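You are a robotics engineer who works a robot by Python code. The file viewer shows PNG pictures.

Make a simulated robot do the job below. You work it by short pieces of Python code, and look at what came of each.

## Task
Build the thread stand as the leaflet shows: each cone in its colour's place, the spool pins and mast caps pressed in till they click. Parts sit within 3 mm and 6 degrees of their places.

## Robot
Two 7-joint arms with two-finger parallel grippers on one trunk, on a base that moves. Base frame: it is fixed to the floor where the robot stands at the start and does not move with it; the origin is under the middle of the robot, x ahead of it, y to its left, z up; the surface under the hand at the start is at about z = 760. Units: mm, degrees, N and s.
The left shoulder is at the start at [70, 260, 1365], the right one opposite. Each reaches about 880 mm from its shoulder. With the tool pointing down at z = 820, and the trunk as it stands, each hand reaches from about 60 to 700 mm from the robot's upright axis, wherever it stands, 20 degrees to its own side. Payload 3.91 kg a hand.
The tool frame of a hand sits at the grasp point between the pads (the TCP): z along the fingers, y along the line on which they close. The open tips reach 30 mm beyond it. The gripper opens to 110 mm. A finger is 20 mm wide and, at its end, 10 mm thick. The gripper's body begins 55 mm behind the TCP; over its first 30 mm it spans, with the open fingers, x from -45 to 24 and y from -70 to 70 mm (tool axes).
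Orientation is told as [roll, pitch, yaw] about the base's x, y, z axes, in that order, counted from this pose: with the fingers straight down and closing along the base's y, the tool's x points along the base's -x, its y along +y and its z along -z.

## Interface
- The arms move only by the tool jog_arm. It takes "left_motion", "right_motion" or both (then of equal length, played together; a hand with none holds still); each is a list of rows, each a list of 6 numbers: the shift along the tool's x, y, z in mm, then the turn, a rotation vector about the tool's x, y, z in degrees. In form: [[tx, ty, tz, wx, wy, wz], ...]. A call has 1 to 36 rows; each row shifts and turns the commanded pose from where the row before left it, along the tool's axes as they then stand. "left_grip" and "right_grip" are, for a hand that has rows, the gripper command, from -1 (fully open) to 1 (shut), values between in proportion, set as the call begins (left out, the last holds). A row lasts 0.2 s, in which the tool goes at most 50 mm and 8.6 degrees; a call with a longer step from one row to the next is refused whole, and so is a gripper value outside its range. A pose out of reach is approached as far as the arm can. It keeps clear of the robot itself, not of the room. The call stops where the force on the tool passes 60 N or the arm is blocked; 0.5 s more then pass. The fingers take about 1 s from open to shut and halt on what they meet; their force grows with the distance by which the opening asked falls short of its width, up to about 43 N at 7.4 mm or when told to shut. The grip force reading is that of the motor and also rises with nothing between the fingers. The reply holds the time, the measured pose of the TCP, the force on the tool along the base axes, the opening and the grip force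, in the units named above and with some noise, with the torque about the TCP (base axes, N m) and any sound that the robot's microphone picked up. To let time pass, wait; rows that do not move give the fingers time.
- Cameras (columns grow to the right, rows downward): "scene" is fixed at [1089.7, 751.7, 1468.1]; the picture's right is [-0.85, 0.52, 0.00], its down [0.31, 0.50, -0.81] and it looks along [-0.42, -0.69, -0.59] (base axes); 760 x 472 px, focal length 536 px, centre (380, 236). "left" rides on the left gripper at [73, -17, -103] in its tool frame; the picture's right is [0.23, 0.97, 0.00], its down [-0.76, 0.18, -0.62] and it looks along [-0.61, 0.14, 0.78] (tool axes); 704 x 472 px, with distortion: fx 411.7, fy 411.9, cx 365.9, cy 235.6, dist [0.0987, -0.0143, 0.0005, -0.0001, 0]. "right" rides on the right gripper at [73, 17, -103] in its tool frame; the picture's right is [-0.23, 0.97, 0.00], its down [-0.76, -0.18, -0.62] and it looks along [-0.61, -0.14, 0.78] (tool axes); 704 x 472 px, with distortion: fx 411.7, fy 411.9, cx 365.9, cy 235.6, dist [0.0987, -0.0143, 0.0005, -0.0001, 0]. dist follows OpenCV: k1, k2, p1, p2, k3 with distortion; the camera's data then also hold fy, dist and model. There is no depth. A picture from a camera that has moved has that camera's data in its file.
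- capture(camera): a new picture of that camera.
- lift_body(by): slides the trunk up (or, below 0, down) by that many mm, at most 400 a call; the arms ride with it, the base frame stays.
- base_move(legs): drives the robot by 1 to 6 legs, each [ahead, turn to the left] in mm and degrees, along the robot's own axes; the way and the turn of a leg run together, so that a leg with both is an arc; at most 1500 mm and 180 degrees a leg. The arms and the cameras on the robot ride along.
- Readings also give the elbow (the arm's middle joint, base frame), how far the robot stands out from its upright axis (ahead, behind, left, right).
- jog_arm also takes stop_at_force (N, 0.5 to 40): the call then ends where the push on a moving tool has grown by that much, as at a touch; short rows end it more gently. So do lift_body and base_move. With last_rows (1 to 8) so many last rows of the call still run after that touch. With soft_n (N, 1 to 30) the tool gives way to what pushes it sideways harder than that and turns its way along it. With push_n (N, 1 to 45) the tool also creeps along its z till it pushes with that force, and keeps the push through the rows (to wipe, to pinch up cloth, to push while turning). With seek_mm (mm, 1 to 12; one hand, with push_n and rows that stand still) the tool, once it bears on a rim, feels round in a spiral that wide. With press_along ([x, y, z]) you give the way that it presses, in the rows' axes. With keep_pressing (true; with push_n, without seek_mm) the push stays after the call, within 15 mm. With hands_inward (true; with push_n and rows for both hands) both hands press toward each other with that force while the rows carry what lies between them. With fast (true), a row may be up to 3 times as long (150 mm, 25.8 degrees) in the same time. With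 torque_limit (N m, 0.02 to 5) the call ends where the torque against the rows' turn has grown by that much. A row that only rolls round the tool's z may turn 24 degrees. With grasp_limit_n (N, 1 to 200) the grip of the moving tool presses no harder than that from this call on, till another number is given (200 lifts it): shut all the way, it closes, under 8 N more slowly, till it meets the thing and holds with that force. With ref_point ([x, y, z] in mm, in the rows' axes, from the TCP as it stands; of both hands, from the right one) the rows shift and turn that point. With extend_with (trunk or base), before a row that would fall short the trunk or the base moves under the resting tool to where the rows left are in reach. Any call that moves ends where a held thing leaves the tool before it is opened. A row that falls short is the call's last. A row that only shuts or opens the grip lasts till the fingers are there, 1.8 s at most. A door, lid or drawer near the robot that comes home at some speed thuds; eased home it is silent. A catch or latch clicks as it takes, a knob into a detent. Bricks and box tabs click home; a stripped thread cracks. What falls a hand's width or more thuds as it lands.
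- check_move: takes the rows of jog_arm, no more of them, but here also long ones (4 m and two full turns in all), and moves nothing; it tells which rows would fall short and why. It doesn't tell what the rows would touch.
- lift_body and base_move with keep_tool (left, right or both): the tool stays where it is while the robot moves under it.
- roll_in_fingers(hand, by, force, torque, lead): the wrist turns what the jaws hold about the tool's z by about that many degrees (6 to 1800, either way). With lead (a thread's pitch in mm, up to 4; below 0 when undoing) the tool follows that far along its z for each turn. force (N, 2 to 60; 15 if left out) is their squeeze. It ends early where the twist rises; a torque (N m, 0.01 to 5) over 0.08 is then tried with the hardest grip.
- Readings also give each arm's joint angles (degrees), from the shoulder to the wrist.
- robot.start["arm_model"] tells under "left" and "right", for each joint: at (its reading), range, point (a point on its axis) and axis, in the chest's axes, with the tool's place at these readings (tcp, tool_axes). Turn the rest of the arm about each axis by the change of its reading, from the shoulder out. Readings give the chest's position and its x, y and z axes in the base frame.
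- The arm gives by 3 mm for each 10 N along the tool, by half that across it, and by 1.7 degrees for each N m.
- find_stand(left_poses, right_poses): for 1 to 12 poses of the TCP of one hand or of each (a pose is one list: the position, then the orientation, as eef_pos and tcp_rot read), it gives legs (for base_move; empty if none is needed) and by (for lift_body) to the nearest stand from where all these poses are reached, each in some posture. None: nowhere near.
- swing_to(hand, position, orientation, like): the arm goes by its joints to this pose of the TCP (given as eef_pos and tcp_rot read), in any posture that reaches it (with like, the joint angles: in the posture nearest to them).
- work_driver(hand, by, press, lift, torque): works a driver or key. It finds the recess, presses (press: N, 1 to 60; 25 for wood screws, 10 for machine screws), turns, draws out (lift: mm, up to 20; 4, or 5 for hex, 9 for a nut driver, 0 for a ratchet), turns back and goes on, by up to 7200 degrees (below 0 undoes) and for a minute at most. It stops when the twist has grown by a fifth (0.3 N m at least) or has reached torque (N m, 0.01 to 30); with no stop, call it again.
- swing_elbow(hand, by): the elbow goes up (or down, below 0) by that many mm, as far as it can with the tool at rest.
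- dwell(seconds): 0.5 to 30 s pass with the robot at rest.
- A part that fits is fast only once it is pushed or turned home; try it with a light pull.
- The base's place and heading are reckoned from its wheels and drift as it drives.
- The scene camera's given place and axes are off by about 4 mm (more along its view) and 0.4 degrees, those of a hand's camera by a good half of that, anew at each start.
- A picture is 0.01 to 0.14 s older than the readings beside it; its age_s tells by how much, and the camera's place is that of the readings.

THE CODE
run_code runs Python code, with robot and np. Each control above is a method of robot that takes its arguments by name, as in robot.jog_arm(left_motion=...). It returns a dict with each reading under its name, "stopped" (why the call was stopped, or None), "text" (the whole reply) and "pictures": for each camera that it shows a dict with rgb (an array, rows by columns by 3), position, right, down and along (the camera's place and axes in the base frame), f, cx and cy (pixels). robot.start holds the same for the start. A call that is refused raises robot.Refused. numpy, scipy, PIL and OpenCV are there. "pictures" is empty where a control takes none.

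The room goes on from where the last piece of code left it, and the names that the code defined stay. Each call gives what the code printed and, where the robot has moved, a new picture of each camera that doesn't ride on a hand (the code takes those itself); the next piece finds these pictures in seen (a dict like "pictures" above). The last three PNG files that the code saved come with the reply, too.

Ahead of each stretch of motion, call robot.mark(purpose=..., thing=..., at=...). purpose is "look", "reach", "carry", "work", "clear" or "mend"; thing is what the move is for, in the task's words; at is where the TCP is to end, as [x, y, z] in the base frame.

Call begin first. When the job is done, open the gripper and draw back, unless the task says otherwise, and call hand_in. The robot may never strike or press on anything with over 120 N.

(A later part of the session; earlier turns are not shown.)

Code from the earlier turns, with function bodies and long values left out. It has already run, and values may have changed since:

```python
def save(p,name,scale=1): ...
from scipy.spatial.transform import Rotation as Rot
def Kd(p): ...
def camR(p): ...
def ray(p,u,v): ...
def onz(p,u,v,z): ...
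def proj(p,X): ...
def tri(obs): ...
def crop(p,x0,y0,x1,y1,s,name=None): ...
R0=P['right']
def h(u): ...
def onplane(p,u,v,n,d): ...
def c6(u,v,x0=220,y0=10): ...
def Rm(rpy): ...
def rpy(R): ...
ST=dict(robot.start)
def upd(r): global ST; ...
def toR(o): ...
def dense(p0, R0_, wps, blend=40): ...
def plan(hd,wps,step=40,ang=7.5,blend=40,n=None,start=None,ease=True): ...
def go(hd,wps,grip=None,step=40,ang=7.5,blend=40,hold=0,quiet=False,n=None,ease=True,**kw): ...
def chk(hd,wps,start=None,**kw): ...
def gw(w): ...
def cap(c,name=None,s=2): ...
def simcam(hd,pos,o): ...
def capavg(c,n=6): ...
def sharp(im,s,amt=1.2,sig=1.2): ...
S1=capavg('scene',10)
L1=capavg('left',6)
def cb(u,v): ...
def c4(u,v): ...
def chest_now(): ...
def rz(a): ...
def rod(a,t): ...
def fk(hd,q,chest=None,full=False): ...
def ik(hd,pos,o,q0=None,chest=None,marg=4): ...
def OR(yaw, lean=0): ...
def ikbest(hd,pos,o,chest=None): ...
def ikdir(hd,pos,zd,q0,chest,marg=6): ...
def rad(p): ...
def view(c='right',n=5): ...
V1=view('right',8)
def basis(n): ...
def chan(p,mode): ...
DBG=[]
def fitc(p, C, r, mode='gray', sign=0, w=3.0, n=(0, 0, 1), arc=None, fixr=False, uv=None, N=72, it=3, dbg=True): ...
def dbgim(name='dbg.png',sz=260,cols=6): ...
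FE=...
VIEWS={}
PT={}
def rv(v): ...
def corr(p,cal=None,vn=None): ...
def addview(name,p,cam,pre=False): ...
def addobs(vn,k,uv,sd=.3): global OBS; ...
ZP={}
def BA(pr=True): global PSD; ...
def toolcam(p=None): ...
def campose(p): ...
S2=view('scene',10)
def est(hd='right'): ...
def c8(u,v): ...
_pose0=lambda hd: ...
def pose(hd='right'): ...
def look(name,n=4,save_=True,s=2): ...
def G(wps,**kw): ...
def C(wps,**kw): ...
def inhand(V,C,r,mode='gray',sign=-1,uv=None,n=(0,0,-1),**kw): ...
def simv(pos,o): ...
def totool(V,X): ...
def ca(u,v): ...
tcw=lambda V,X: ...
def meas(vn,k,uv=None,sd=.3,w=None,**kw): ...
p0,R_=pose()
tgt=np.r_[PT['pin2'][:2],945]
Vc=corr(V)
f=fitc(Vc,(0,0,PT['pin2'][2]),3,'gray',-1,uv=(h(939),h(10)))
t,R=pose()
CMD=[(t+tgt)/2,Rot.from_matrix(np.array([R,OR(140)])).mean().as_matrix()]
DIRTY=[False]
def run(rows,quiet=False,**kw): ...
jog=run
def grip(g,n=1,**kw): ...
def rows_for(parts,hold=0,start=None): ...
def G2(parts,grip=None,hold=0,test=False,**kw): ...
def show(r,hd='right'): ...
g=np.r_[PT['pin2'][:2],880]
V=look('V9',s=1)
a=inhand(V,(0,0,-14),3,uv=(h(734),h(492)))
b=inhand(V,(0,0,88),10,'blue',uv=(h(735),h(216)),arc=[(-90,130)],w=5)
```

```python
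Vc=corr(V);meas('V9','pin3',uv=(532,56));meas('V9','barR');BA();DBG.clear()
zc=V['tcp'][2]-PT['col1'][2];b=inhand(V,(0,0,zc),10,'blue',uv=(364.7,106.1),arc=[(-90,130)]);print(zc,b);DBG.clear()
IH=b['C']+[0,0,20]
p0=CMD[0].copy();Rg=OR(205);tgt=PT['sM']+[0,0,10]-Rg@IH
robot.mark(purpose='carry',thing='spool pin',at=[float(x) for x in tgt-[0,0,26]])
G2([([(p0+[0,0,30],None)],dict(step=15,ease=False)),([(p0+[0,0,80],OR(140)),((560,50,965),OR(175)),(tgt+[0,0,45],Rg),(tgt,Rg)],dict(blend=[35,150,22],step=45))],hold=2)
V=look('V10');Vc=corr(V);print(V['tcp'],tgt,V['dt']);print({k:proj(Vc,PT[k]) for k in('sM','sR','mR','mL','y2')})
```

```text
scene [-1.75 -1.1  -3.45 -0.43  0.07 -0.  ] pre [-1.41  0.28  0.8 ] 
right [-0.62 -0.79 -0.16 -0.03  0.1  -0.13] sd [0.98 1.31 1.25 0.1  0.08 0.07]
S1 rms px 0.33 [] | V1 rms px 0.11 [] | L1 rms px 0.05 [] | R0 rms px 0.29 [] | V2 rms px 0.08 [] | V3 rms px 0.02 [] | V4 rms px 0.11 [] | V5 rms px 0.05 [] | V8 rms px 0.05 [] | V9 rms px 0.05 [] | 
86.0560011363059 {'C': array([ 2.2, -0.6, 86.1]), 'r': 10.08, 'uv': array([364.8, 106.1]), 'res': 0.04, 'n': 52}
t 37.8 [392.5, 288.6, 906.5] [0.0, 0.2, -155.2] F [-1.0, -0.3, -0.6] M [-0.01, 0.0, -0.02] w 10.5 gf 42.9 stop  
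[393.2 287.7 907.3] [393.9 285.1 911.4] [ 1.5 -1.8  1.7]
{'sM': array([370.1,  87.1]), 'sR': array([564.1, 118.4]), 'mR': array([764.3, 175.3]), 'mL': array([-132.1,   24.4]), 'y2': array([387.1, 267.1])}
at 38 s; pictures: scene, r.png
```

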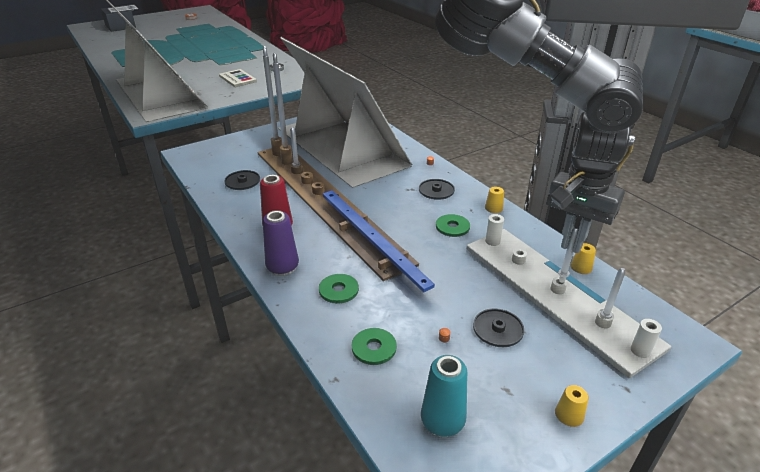

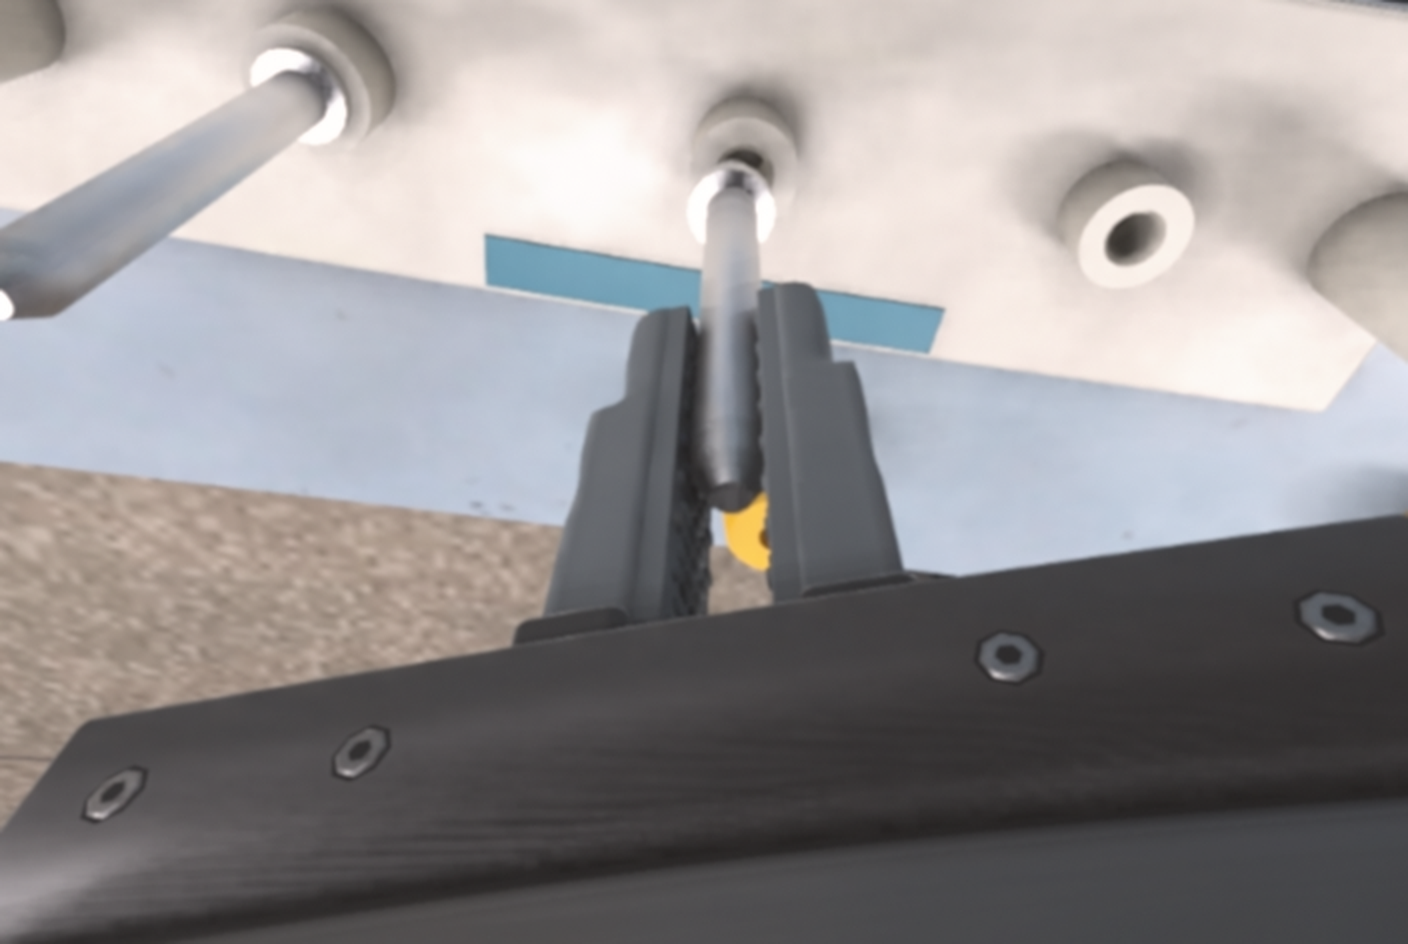

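```python
print(meas('V10','sR'))
f=fitc(Vc,PT['sM'],7.1,'gray',1,arc=[(-75,55)],fixr=True);print(f);addobs('V10','sM',f['uv'],.6)
f1=fitc(Vc,PT['sL']+[0,0,4],10,'gray',-1,arc=[(-130,35),(50,35)],fixr=True,w=4);print(f1)
b=inhand(V,(0,0,zc),10,'blue',uv=(364.7,106.1),arc=[(0,50),(180,50)]);print(b)
BA();s=totool(V,PT['sM']);print(s,PT['sM'],PT['sR']);dbgim()
```

```text
{'C': array([399.4, 180.3, 795.3]), 'r': 7.38, 'uv': array([567.2, 119.2]), 'res': 0.06, 'n': 72}
{'C': array([394.9, 286.2, 795.4]), 'r': 7.1, 'uv': array([370.6,  88.7]), 'res': 0.05, 'n': 19}
{'C': array([391.2, 391.3, 799.3]), 'r': 10.0, 'uv': array([149.1,  48.6]), 'res': 0.16, 'n': 21}
{'C': array([ 2. , -0.5, 86.1]), 'r': 10.28, 'uv': array([365.2, 106.5]), 'res': 0.09, 'n': 38}
scene [-2.06 -1.22 -3.48 -0.42  0.08 -0.01] pre [-1.2   0.29  0.83] 
right [-0.96 -0.95 -0.08 -0.06  0.12 -0.13] sd [0.95 1.31 1.24 0.09 0.08 0.07]
S1 rms px 0.34 [] | V1 rms px 0.13 [] | L1 rms px 0.05 [] | R0 rms px 0.29 [] | V2 rms px 0.08 [] | V3 rms px 0.01 [] | V4 rms px 0.13 [] | V5 rms px 0.04 [] | V8 rms px 0.05 [] | V9 rms px 0.06 [] | V10 rms px 0.37 [] | 
[  1.    2.  111.2] [395.5 286.9 795.7] [399.7 181.6 795.7]
at 38 s; pictures: dbg.png
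```

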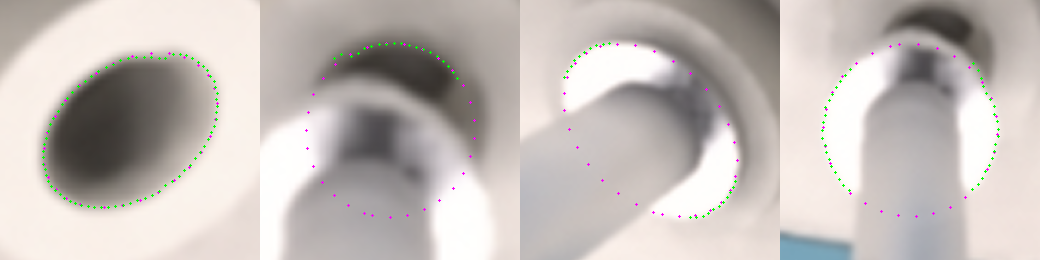

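```python
def seat_pin(d,gap,axis=np.array([0,0,1.])):
    z0=pose()[0][2]
    r=run([d+axis*1,axis*1]+[axis*3]*9,stop_at_force=8)
    depth=z0-pose()[0][2]-gap;print('depth in socket',round(depth,1))
    if depth<6: return False
    kw={} if axis[2]>.999 else {'press_along':[float(x) for x in axis]}
    r=run([[0]]*5,push_n=30,**kw);print('further',round(z0-pose()[0][2]-gap-depth,1))
    return 'snap' in r['text'] or 'click' in r['text']
robot.mark(purpose='work',thing='spool pin',at=[395,287,886])
ok=seat_pin(np.array([-1.1,2.9,0]),5.1);print(ok)
if ok:
    F=ST['right_ft_force'][2];b=(F+3)/2.4
    run([[0,0,-b*.45],[0,0,-b*.35],[0,0,-b*.2],[0],[0]])
V=look('V11',s=1)
```

```text
t 40.4 [395.3, 285.3, 890.5] [-0.7, -0.4, -155.2] F [-1.5, 1.4, -2.5] M [0.14, 0.2, 0.01] w 10.5 gf 42.9 stop stopped in row 10 (right hand): the force on the tool changed by as much as was asked; the commanded 
depth in socket 11.8
t 41.5 [394.9, 285.4, 885.7] [-0.3, 0.2, -155.2] F [-0.7, -1.2, 28.2] M [-0.06, 0.05, 0.02] w 10.5 gf 42.9 stop  ['heard: snap']
further 4.7
True
t 42.6 [394.4, 284.8, 885.7] [-0.6, -0.2, -155.1] F [-3.0, 3.9, -3.9] M [0.28, 0.25, -0.01] w 10.5 gf 42.9 stop
at 43 s; pictures: scene, r.png
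```

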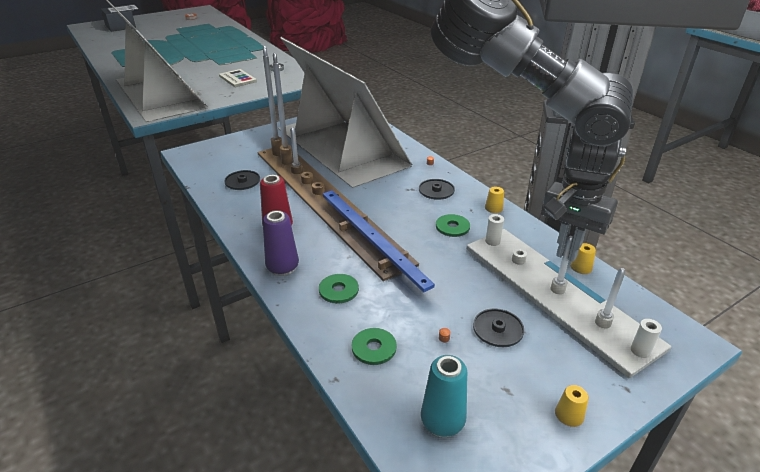

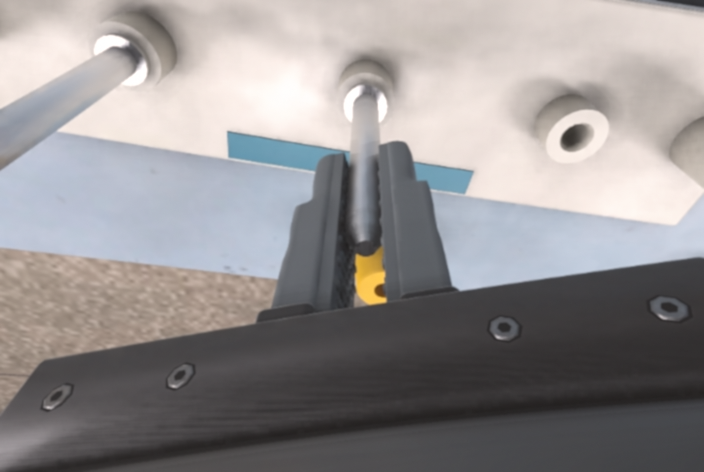

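```python
robot.mark(purpose='clear',thing='spool pin',at=[395,286,950])
grip(gw(40));p0=CMD[0].copy()
Sc=corr(S2)
def cm(u,v): return c8(u,v)
row=(PT['pin3']-PT['pin2']);M1=PT['pin3']+row;M2=PT['pin3']+2*row
print('masts',M1,M2,onplane(Sc,*cm(199,146),[0,1,0],M1[1]),onplane(Sc,*cm(119,90),[0,1,0],M2[1]),onplane(Sc,*cm(210,228),[0,1,0],M1[1]))
R3=OR(65,15);g3=np.r_[PT['pin3'][:2],868]-R3@[0,0,12];tgt=g3+[0,0,68]
robot.mark(purpose='reach',thing='spool pin',at=[float(x) for x in g3])
parts=[([(p0+[0,0,70],None),((570,50,975),OR(140,5)),(tgt+[5,110,25],OR(72,15)),(tgt,R3)],dict(blend=[25,150,50],step=45,ang=8))]
if G2(parts,hold=2,test=True):
    G2(parts,hold=2)
    V=look('V12');Vc=corr(V);print(V['tcp'],tgt,ST['right_joint angles'],ST['right_elbow']);print({k:proj(Vc,PT[k]) for k in('pin3','barR','bar3','red')})
    S3=view('scene',4);crop(S3,230,0,380,200,5,'a.png')
```

```text
t 43.8 [395.3, 284.4, 885.8] [-0.7, -0.3, -155.2] F [0.5, 0.1, 0.3] M [-0.01, 0.0, -0.01] w 39.6 gf 0.2 stop  
masts [ 638.9 -460.8  893.2] [ 641.3 -521.1  893.2] [ 638.7 -460.8 1060. ] [ 640.6 -521.1 1060.7] [ 638.3 -460.8 1035.4]
24 every row is in reach
t 48.7 [635.8, -395.5, 948.9] [-0.1, 15.0, 64.8] F [1.1, 0.3, 0.4] M [0.04, 0.03, 0.02] w 39.6 gf 0.0 stop  
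[ 635.9 -396.1  949.1] [ 637.8 -397.7  947.6] [81.5, 104.8, -122.8, 89.3, -61.9, -5.1, 59.4] [504.2, -406.4, 1359.3]
{'pin3': array([368.1, 164.2]), 'barR': array([532.6, 319.2]), 'bar3': array([586.7, 384.2]), 'red': array([390.8, 524.1])}
at 49 s; pictures: scene, r.png, a.png
```

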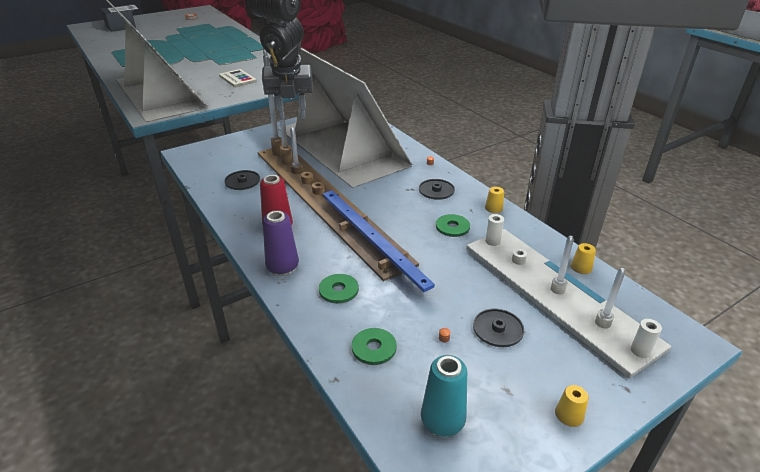

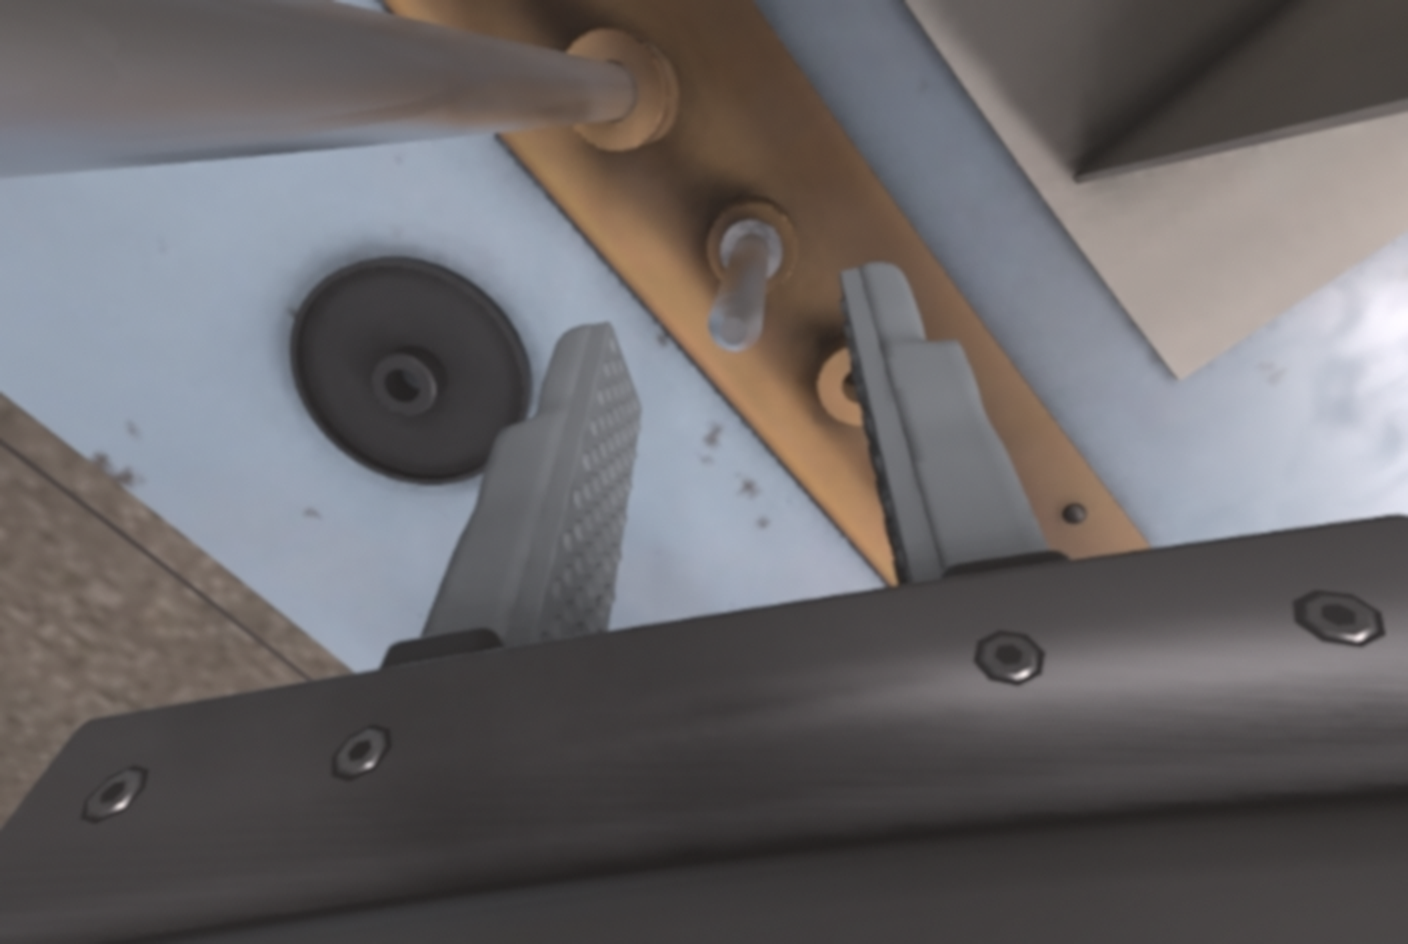

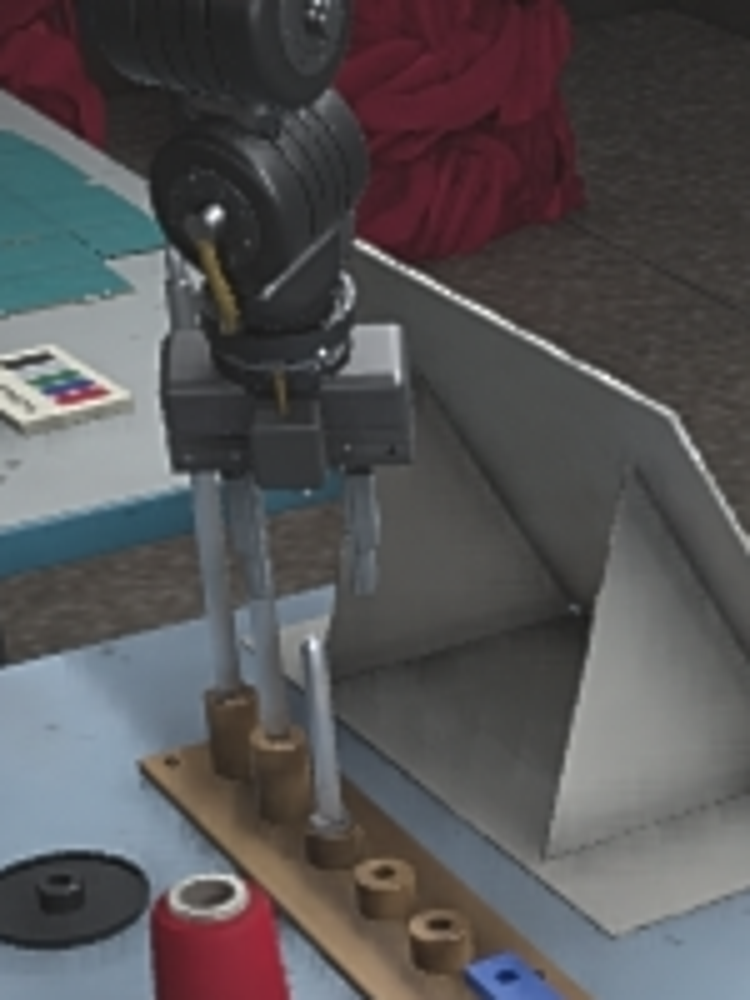

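```python
f=fitc(Vc,np.r_[PT['pin3'][:2],PT['col1'][2]],10,'blue',-1,arc=[(-80,120)],w=4);print('collar3',f,'cam',Vc['position'])
fd=fitc(Vc,(0,0,779),6,'gray',1,uv=(h(403),h(384)));print('dish1 hole',fd)
fh=fitc(Vc,fd['C'],11,'gray',-1);print('hub',fh)
fr=fitc(Vc,fd['C']-[0,0,8],43,'gray',1,w=5,arc=[(135,80)]);print('rim',fr)
fs=fitc(corr(S1),fd['C'],6,'gray',1,uv=(h(484),h(354)),w=2);print('scene',fs)
print(tri([(Vc,*fd['uv']),(corr(S1),*fs['uv']),(corr(R0),h(512),h(550))]))
dbgim()
off=f['C'][:2]-PT['pin3'][:2];print('offset',off)
if np.linalg.norm(off)<3:
    d=g3-V['tcp'];d[:2]+=off
    Rt=V['R'];dt_=Rt.T@d
    run([dt_*w for w in (.07,.14,.14,.14,.14,.14,.14,.09)]+[[0]],stop_at_force=6)
    if not ST['stopped']: grip(1)
    V=look('V13',s=2);print(V['tcp'],g3)
```

```text
collar3 {'C': array([ 637.4, -400.8,  791.9]), 'r': 10.07, 'uv': array([375.1, 125.7]), 'res': 0.06, 'n': 48} cam [ 602.2 -429.6 1067.1]
dish1 hole {'C': array([ 771.6, -438.6,  779. ]), 'r': 6.28, 'uv': array([200.6, 192.4]), 'res': 0.07, 'n': 67}
hub {'C': array([ 770.6, -438.3,  779. ]), 'r': 11.63, 'uv': array([201.8, 192. ]), 'res': 0.13, 'n': 66}
rim {'C': array([ 771.4, -438.7,  771. ]), 'r': 44.36, 'uv': array([205.2, 188.9]), 'res': 0.01, 'n': 32}
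scene None
Traceback (most recent call last):
  File "code42", line 6, in <module>
    print(tri([(Vc,*fd['uv']),(corr(S1),*fs['uv']),(corr(R0),h(512),h(550))]))
                                         ~~^^^^^^
TypeError: 'NoneType' object is not subscriptable
at 49 s; pictures: none, as the robot has not moved
```

```python
print(tri([(Vc,*fd['uv']),(corr(S1),h(484),h(354)),(corr(R0),h(512),h(550))]))
DBG.clear();FD1=fd;FR1=fr
off=f['C'][:2]-PT['pin3'][:2];print('offset',off)
d=g3-V['tcp'];d[:2]+=off*.7
dt_=V['R'].T@d
run([dt_*w for w in (.12,.25,.25,.25,.13)]+[[0]])
if np.linalg.norm(ST['right_ft_force'])<4: grip(1)
V=look('V13',s=2);print(V['tcp'],g3)
```

```text
(array([ 773.9, -438.7,  773.3]), [0.8, 1.7, 1.1])
offset [ 0.9 -0.3]
t 50.2 [638.3, -398.7, 878.9] [-0.1, 15.1, 64.8] F [0.0, 0.0, -0.1] M [-0.01, -0.01, 0.02] w 39.6 gf 0.1 stop  
t 50.9 [638.7, -399.2, 879.4] [0.0, 15.1, 64.8] F [0.3, 1.0, 0.1] M [0.0, 0.01, 0.0] w 10.6 gf 42.9 stop  
[ 638.3 -399.4  880.2] [ 637.8 -397.7  879.6]
at 51 s; pictures: scene, r.png
```

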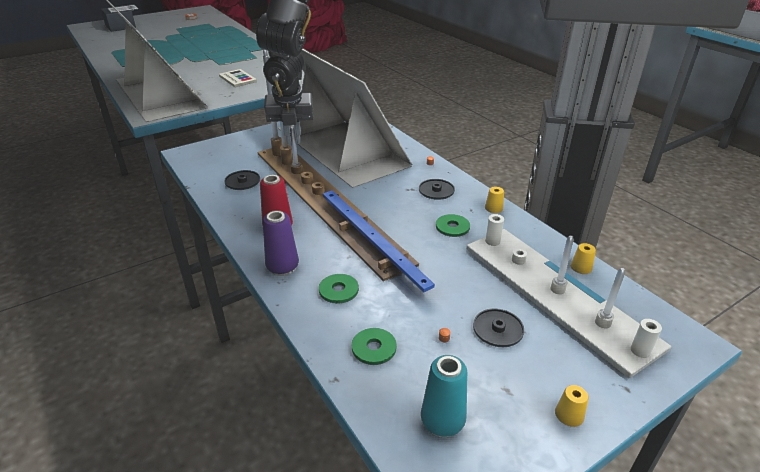

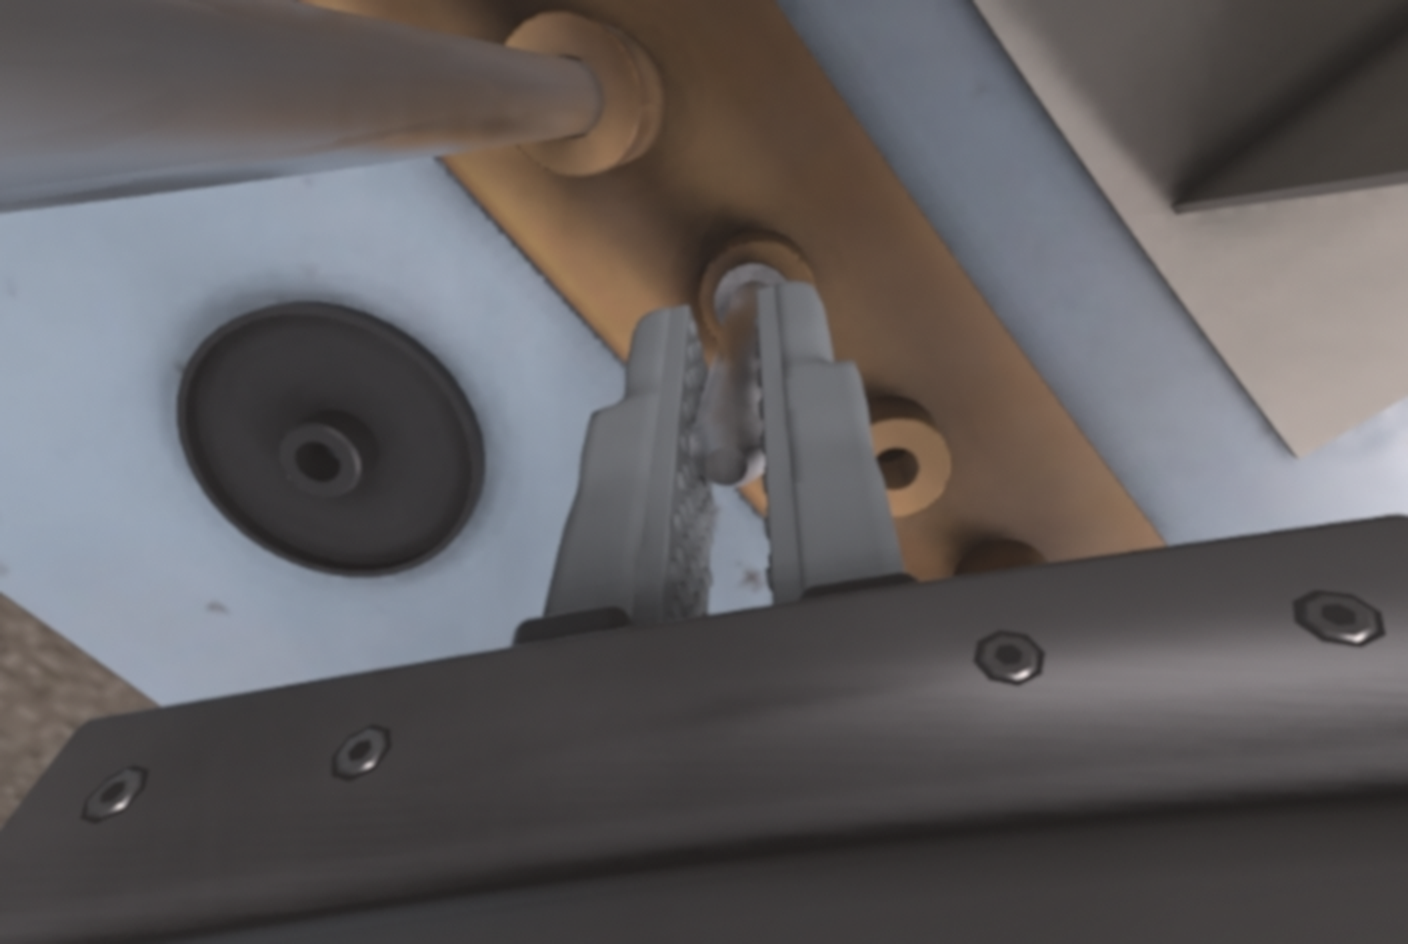

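```python
Vc=corr(V)
f=fitc(Vc,np.r_[637.4,-400.8,PT['col1'][2]],10,'blue',-1,arc=[(-125,60)],w=4,fixr=True);print('collar3',f)
fd2=fitc(Vc,FD1['C'],6.2,'gray',1);fr2=fitc(Vc,FR1['C'],44.3,'gray',1,w=5,arc=[(135,80)]);print(fd2,fr2)
print(tri([(Vc,*fd2['uv']),(corr(VIEWS['V12']),*FD1['uv']),(corr(S1),h(484),h(354))]))
dbgim()
IHc=totool(V,f['C']);dn=V['R'].T@[0,0,-1.];IH=IHc+20*dn;print(IHc,dn,IH)
p0=CMD[0].copy()
for yaw in (150,180,200):
    Rg=OR(yaw,15);tgt=PT['sR']+[0,0,14]-Rg@IH
    q=simv(tgt,Rg);print(yaw,{k:proj(q,PT[k]).round().tolist() for k in('sL','sM','sR','mR')})
    parts=[([(p0+[0,0,30],None)],dict(step=15,ease=False)),([(p0+[0,10,75],R3),(p0+[-10,120,95],OR(75,15)),((540,40,975),OR(yaw-30,15)),(tgt+[0,0,50],Rg),(tgt,Rg)],dict(blend=[25,50,100,25],step=45,ang=8))]
    G2(parts,hold=2,test=True)
```

```text
collar3 {'C': array([ 638.1, -400.9,  791.9]), 'r': 10.0, 'uv': array([376.4, 151.8]), 'res': 0.04, 'n': 24}
{'C': array([ 770.7, -438.3,  779. ]), 'r': 6.28, 'uv': array([158.4, 230.6]), 'res': 0.06, 'n': 72} {'C': array([ 770.6, -438.4,  771. ]), 'r': 44.07, 'uv': array([165.5, 225.2]), 'res': 0.06, 'n': 34}
(array([ 774.2, -438.2,  773.2]), [0.8, 0.9, 1.6])
[-21.4  -0.4  85.7] [-0.3  0.   1. ] [-26.6  -0.4 105. ]
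150 {'sL': [170.0, 341.0], 'sM': [263.0, 251.0], 'sR': [378.0, 139.0], 'mR': [508.0, 25.0]}
23 every row is in reach
180 {'sL': [54.0, 218.0], 'sM': [211.0, 181.0], 'sR': [378.0, 139.0], 'mR': [541.0, 111.0]}
25 every row is in reach
200 {'sL': [-3.0, 94.0], 'sM': [195.0, 118.0], 'sR': [378.0, 139.0], 'mR': [536.0, 170.0]}
27 every row is in reach
at 51 s; pictures: scene, dbg.png
```

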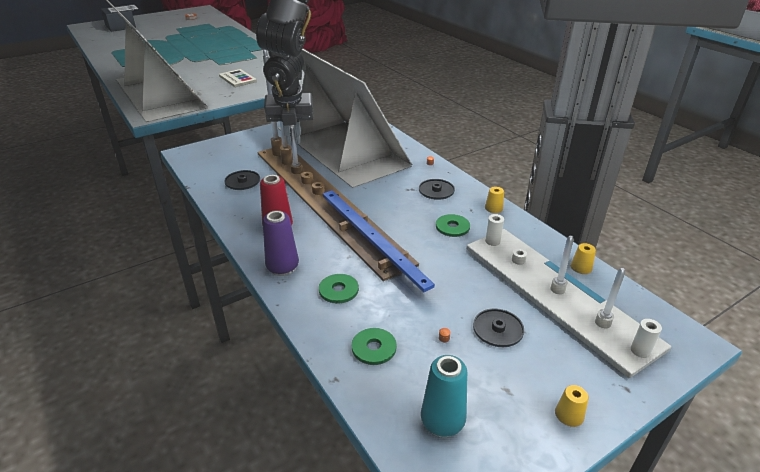

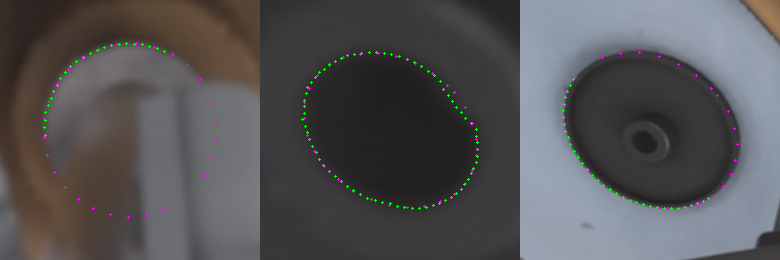

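```python
yaw=180;Rg=OR(yaw,15);tgt=PT['sR']+[0,0,14]-Rg@IH
parts=[([(p0+[0,0,30],None)],dict(step=15,ease=False)),([(p0+[0,10,75],R3),(p0+[-10,120,95],OR(75,15)),((540,40,975),OR(yaw-30,15)),(tgt+[0,0,50],Rg),(tgt,Rg)],dict(blend=[25,50,100,25],step=45,ang=8))]
robot.mark(purpose='carry',thing='spool pin',at=[float(x) for x in tgt-[0,0,30]])
G2(parts,hold=2)
V=look('V14');Vc=corr(V);print(V['tcp'],tgt,V['dt']);print({k:proj(Vc,PT[k]) for k in('sM','sR','mR','sL','y1')})
S3=view('scene',6);crop(S3,490,210,550,275,12,'a.png')
```

```text
t 56.4 [396.4, 179.6, 919.5] [0.1, 14.8, 180.1] F [0.2, 0.4, -0.7] M [0.01, -0.01, 0.03] w 10.6 gf 43.4 stop  
[396.6 178.9 919.3] [398.2 181.2 918. ] [ 0.4 -1.4 -0.5]
{'sM': array([206.3, 177.6]), 'sR': array([373.4, 135.6]), 'mR': array([534., 108.]), 'sL': array([ 48.8, 215. ]), 'y1': array([758.5, 245.5])}
at 56 s; pictures: scene, r.png, a.png
```

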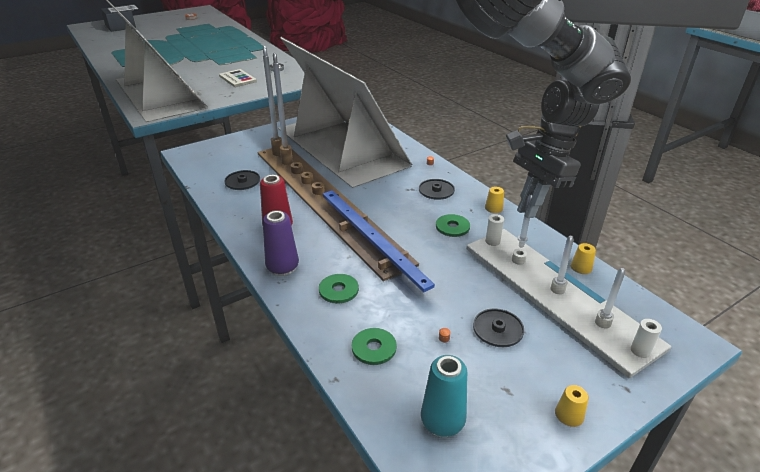

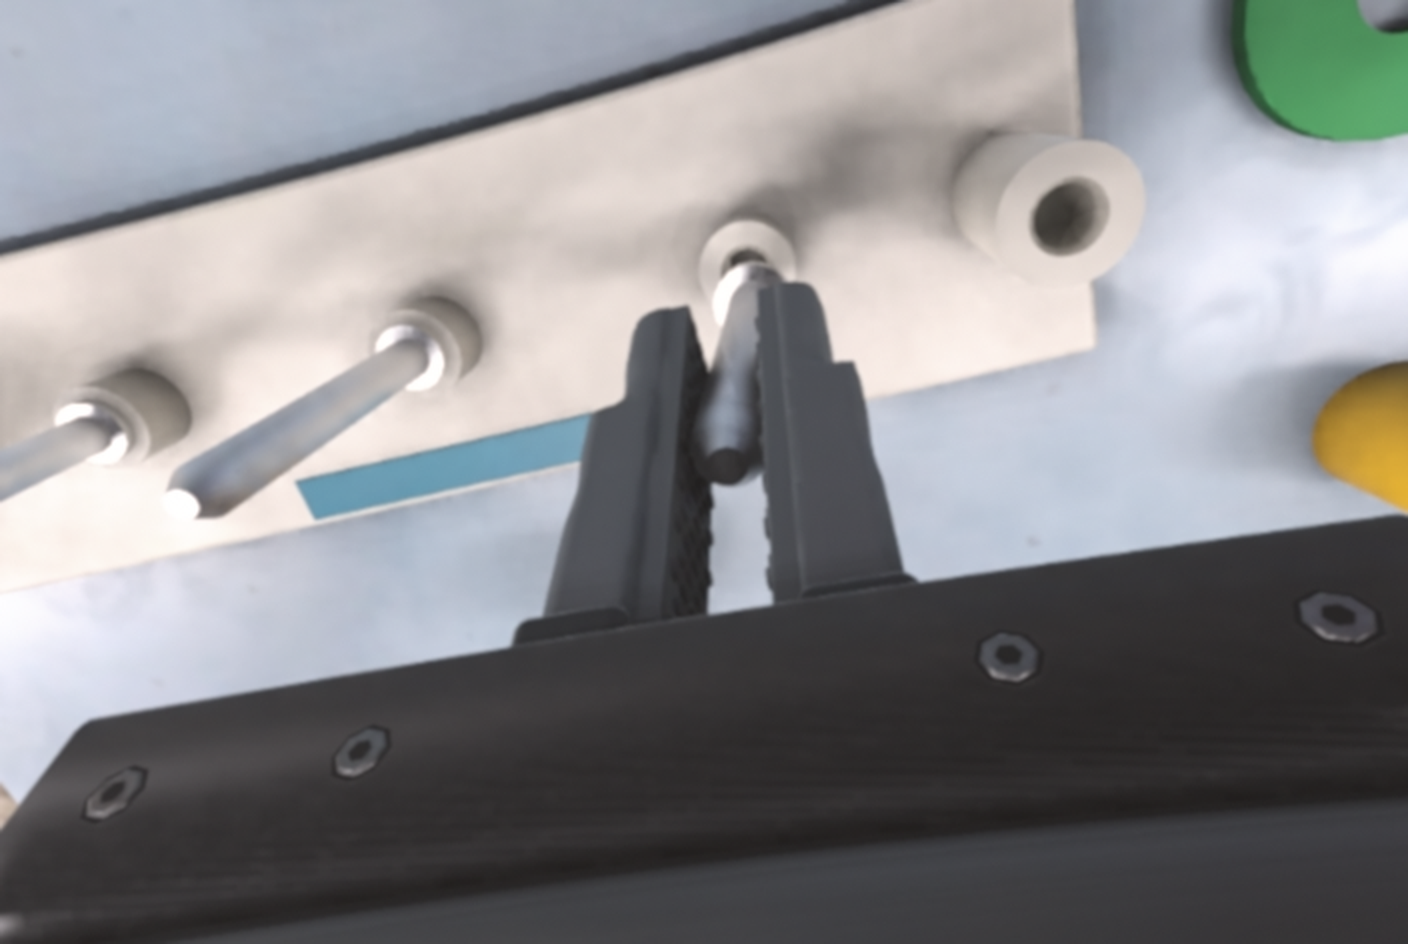

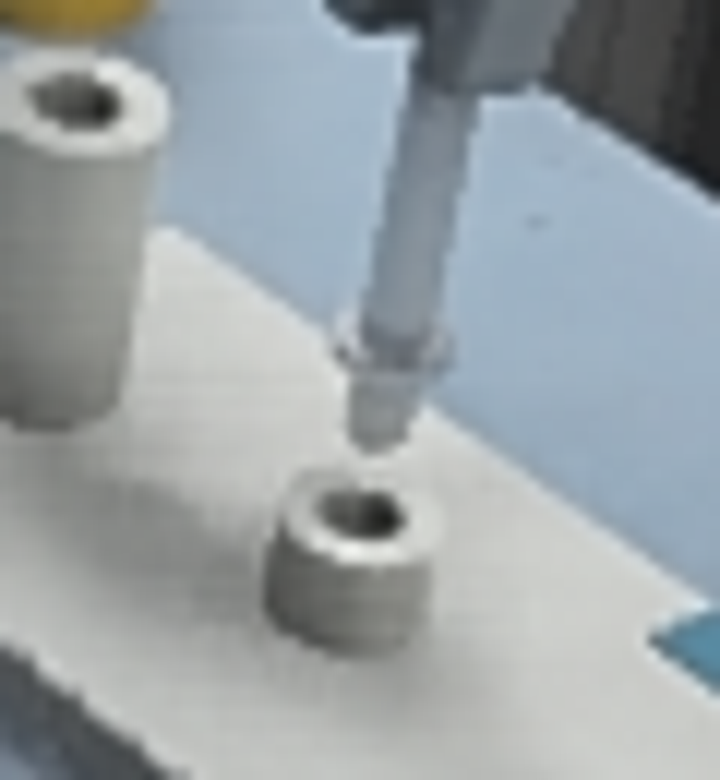

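```python
print(meas('V14','mR'))
f=fitc(Vc,PT['sR'],14,'gray',-1,arc=[(-90,75)],w=3);print('outer',f)
fh=fitc(Vc,PT['sR'],7.2,'gray',1,arc=[(-90,45)],fixr=True);print('hole',fh)
addobs('V14','sR',f['uv'],.5)
ft=fitc(Vc,PT['sM']+[0,0,105.5],3,'gray',-1,uv=(h(183),h(503)),arc=[(-30,70)],fixr=True);print('tip M',ft)
b=inhand(V,IHc,10,'blue',n=-dn,arc=[(-150,40)],fixr=True);print('collar',b,IHc)
BA();s=totool(V,PT['sR']);print(s,PT['sR'],PT['mR'],PT['mL']);dbgim()
dn=V['R'].T@[0,0,-1.];d=s-IH;gap=d@dn;d=d-gap*dn;print(d,gap,V['R']@d)
```

```text
{'C': array([402.6, 104.7, 835.8]), 'r': 8.17, 'uv': array([534.9, 108.6]), 'res': 0.18, 'n': 72}
outer {'C': array([399.8, 181.6, 795.7]), 'r': 14.01, 'uv': array([373.3, 135.4]), 'res': 0.05, 'n': 30}
hole {'C': array([398.8, 181.9, 795.7]), 'r': 7.2, 'uv': array([373.3, 137.3]), 'res': 0.11, 'n': 18}
tip M {'C': array([397.1, 285. , 901.2]), 'r': 3.0, 'uv': array([ 90.7, 251.6]), 'res': 0.0, 'n': 29}
collar {'C': array([-21.4,  -0.7,  85.7]), 'r': 10.0, 'uv': array([375.8, 151.9]), 'res': 0.12, 'n': 16} [-21.4  -0.4  85.7]
scene [-2.07 -1.14 -3.56 -0.41  0.08 -0.01] pre [-1.24  0.3   0.82] 
right [-0.93 -0.89 -0.13 -0.07  0.12 -0.13] sd [0.83 1.1  1.09 0.09 0.08 0.07]
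S1 rms px 0.33 [] | V1 rms px 0.13 [] | L1 rms px 0.05 [] | R0 rms px 0.29 [] | V2 rms px 0.08 [] | V3 rms px 0.01 [] | V4 rms px 0.13 [] | V5 rms px 0.04 [] | V8 rms px 0.05 [] | V9 rms px 0.06 [] | V10 rms px 0.35 [] | V14 rms px 0.04 [] | 
[-28.4  -3.  120.1] [399.7 181.6 795.8] [402.5 104.7 835.8] [388.7 468.9 835.8]
[ 2.  -2.5  0.5] 15.108623101814182 [ 2.1  2.5 -0. ]
at 56 s; pictures: dbg.png
```

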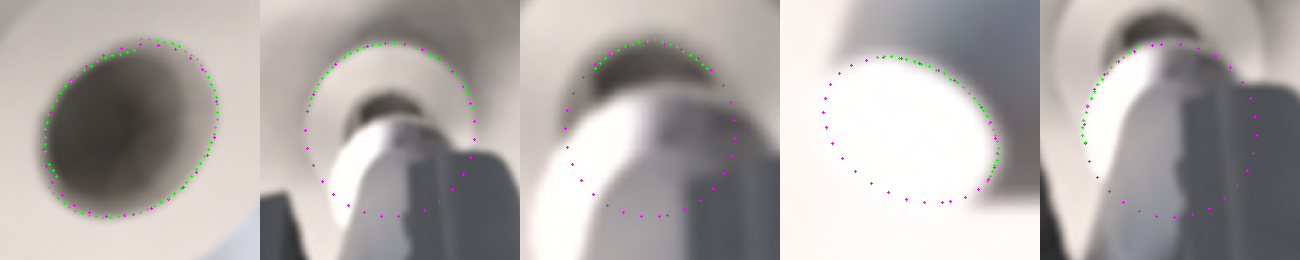

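```python
robot.mark(purpose='work',thing='spool pin',at=[399,181,888])
z0=pose()[0][2]
r=run([d*.6+dn*5,d*.4+dn*4,dn*2]+[dn*3]*9,stop_at_force=8)
depth=z0-pose()[0][2]-gap;print('depth',depth)
if depth>6:
    r=run([[0]]*5,push_n=30,press_along=[float(x) for x in dn]);print('further',z0-pose()[0][2]-gap-depth)
    if 'snap' in r['text']:
        F=ST['right_ft_force'][2];b=(F+3)/2.5
        run([-dn*b*.45,-dn*b*.35,-dn*b*.2,[0],[0]])
V=look('V15',s=1);S3=view('scene',6);crop(S3,490,210,550,275,8,'a.png')
```

```text
t 58.9 [399.6, 182.7, 892.1] [0.2, 14.9, -180.1] F [0.1, -0.6, -2.7] M [-0.03, -0.06, 0.01] w 10.5 gf 42.7 stop stopped in row 10 (right hand): the force on the tool changed by as much as was asked; the commanded 
depth 11.405822023709753
t 60.1 [397.9, 183.8, 887.5] [0.2, 15.4, 179.9] F [1.3, -3.2, 30.0] M [-0.17, -0.13, -0.02] w 10.5 gf 43.4 stop  ['heard: snap']
further 4.609152159812993
t 61.2 [398.8, 182.8, 887.4] [0.3, 15.0, 180.0] F [0.4, -1.3, -10.1] M [-0.13, -0.05, -0.02] w 10.5 gf 43.3 stop
at 61 s; pictures: scene, r.png, a.png
```

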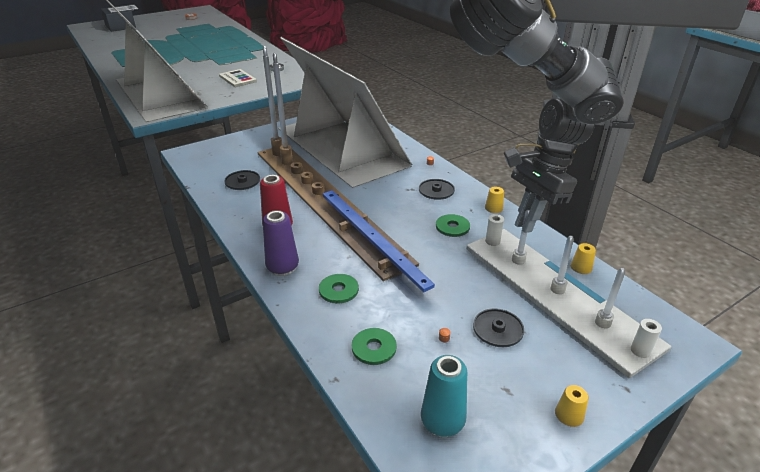

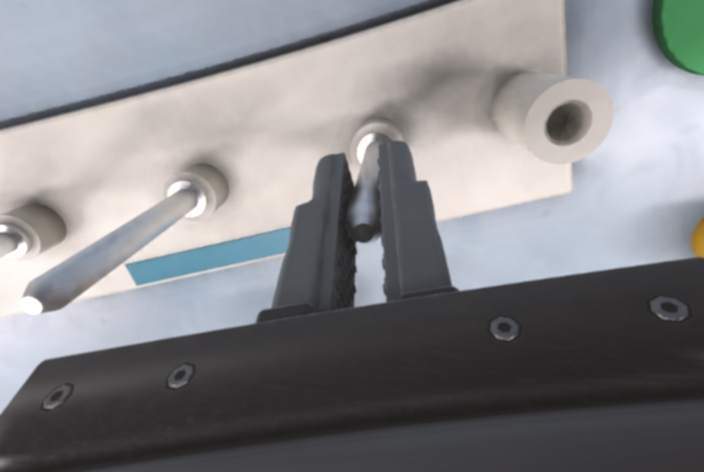

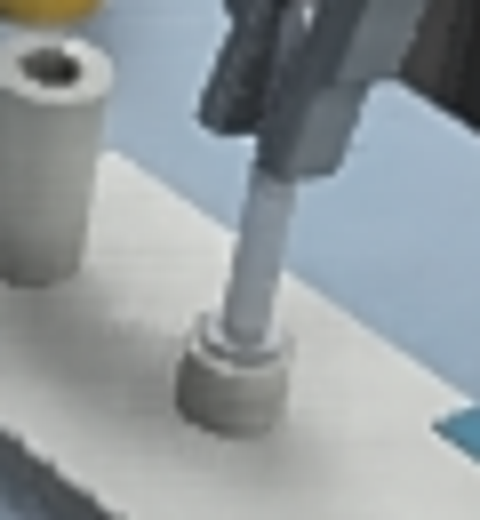

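```python
Sc=corr(S1);print({k:PT[k] for k in('felt1','felt2','felt3','y1','y2','y3')})
def far_arc(q,C_,hw=85,flip=False):
    dd=proj(q,np.array(C_)+[0,0,3])-proj(q,C_);a=np.degrees(np.arctan2(dd[1],dd[0]));return [(a+(180 if flip else 0),hw)]
for k,uv in {'dish1':(484,359),'dish2':(873,377),'dish3':(997,654)}.items():
    C_=onz(Sc,h(uv[0]),h(uv[1]),768);f=fitc(Sc,C_,44,'gray',1,arc=far_arc(Sc,C_,95));print(k,f);PT[k]=f['C'];addobs('S1',k,f['uv'],.3)
for vn,k in [('V12','dish1'),('V13','dish1'),('R0','dish1'),('L1','dish3')]:
    q=corr(VIEWS[vn]);f=fitc(q,PT[k],44,'gray',1,w=5,arc=far_arc(q,PT[k],90));print(vn,f);addobs(vn,k,f['uv'],.3)
ZP['dish']=(['dish1','dish2','dish3'],None,.1);BA();print({k:PT[k] for k in('dish1','dish2','dish3')},PSD['dish1'])
dbgim(cols=7,sz=200)
# heights along the known axes
def zalong(q,xy,uv):
    o,r_=ray(q,*uv);t=(np.array(xy)-o[:2])@r_[:2]/(r_[:2]@r_[:2]);return o[2]+t*r_[2]
q=corr(VIEWS['V13']);print('hub top z',zalong(q,PT['dish1'][:2],fd2['uv']),zalong(corr(VIEWS['V12']),PT['dish1'][:2],FD1['uv']),zalong(corr(L1),PT['dish3'][:2],(h(803),h(15))),zalong(corr(S1),PT['dish3'][:2],cb(355,857)))
for k,qq,md,sg,r_ in [('dish3',Sc,'gray',1,44),('dish1',q,'gray',1,44),('felt3',Sc,'green',-1,38),('felt2',corr(V1),'green',-1,38),('felt2',corr(VIEWS['V2']),'green',-1,38),('y3',corr(L1),'rb',-1,22)]:
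    C_=PT[k].copy();C_[2]=762;f=fitc(qq,C_,r_,md,sg,arc=far_arc(qq,C_,70,True),fixr=not k.startswith('y'),w=4);print(k,'bottom z',zalong(qq,PT[k][:2],f['uv']),f['r'])
dbgim('b.png',cols=6,sz=230)
crop(S1,460,295,540,355,14,'a.png')
```

```text
{'felt1': array([429.2,   0. , 768. ]), 'felt2': array([750.1,  56.5, 768. ]), 'felt3': array([765.4, 220. , 768. ]), 'y1': array([297.9, -10.9, 809.9]), 'y2': array([288. , 252. , 809.9]), 'y3': array([574.6, 490.4, 809.9])}
dish1 {'C': array([ 773.3, -437.9,  768. ]), 'r': 43.96, 'uv': array([241.8, 178.3]), 'res': 0.2, 'n': 37}
dish2 {'C': array([ 370.2, -145.1,  768. ]), 'r': 44.35, 'uv': array([436.3, 187.6]), 'res': 0.26, 'n': 38}
dish3 {'C': array([551.7, 297.9, 768. ]), 'r': 44.23, 'uv': array([498.2, 325.9]), 'res': 0.15, 'n': 38}
V12 {'C': array([ 773.3, -438.7,  768. ]), 'r': 44.74, 'uv': array([205.1, 189. ]), 'res': 0.05, 'n': 35}
V13 {'C': array([ 772.9, -438.4,  768. ]), 'r': 44.66, 'uv': array([165.5, 225.2]), 'res': 0.05, 'n': 37}
R0 {'C': array([ 772.6, -438.1,  768. ]), 'r': 44.58, 'uv': array([257.6, 269.5]), 'res': 0.01, 'n': 34}
L1 {'C': array([550.7, 297.2, 768. ]), 'r': 44.92, 'uv': array([400.5,   3.9]), 'res': 0.06, 'n': 33}
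scene [-2.07 -1.05 -3.54 -0.42  0.09 -0.02] pre [-1.14  0.27  0.82] 
right [-0.95 -1.04 -0.09 -0.07  0.12 -0.13] sd [0.58 0.95 0.94 0.09 0.07 0.07]
S1 rms px 0.32 [] | V1 rms px 0.14 [] | L1 rms px 0.05 [] | R0 rms px 0.26 [] | V2 rms px 0.08 [] | V3 rms px 0.02 [] | V4 rms px 0.13 [] | V5 rms px 0.04 [] | V8 rms px 0.05 [] | V9 rms px 0.06 [] | V10 rms px 0.35 [] | V12 rms px 0.04 [] | V13 rms px 0.02 [] | V14 rms px 0.05 [] | 
{'dish1': array([ 773.4, -438.6,  767.1]), 'dish2': array([ 369.6, -146. ,  767.1]), 'dish3': array([551. , 297.3, 767.1])} [0.8 0.7 1.5]
hub top z 775.4251017940517 775.411905273728 779.5862496565444 775.6821259292542
dish3 bottom z 761.2045025180794 44.0
dish1 bottom z 760.4144499756742 44.0
felt3 bottom z 766.3398268656875 38.0
felt2 bottom z 765.4798537048034 38.0
felt2 bottom z 759.9434433766952 38.0
y3 bottom z 759.6571444100946 21.69
at 61 s; pictures: dbg.png, b.png, a.png
```

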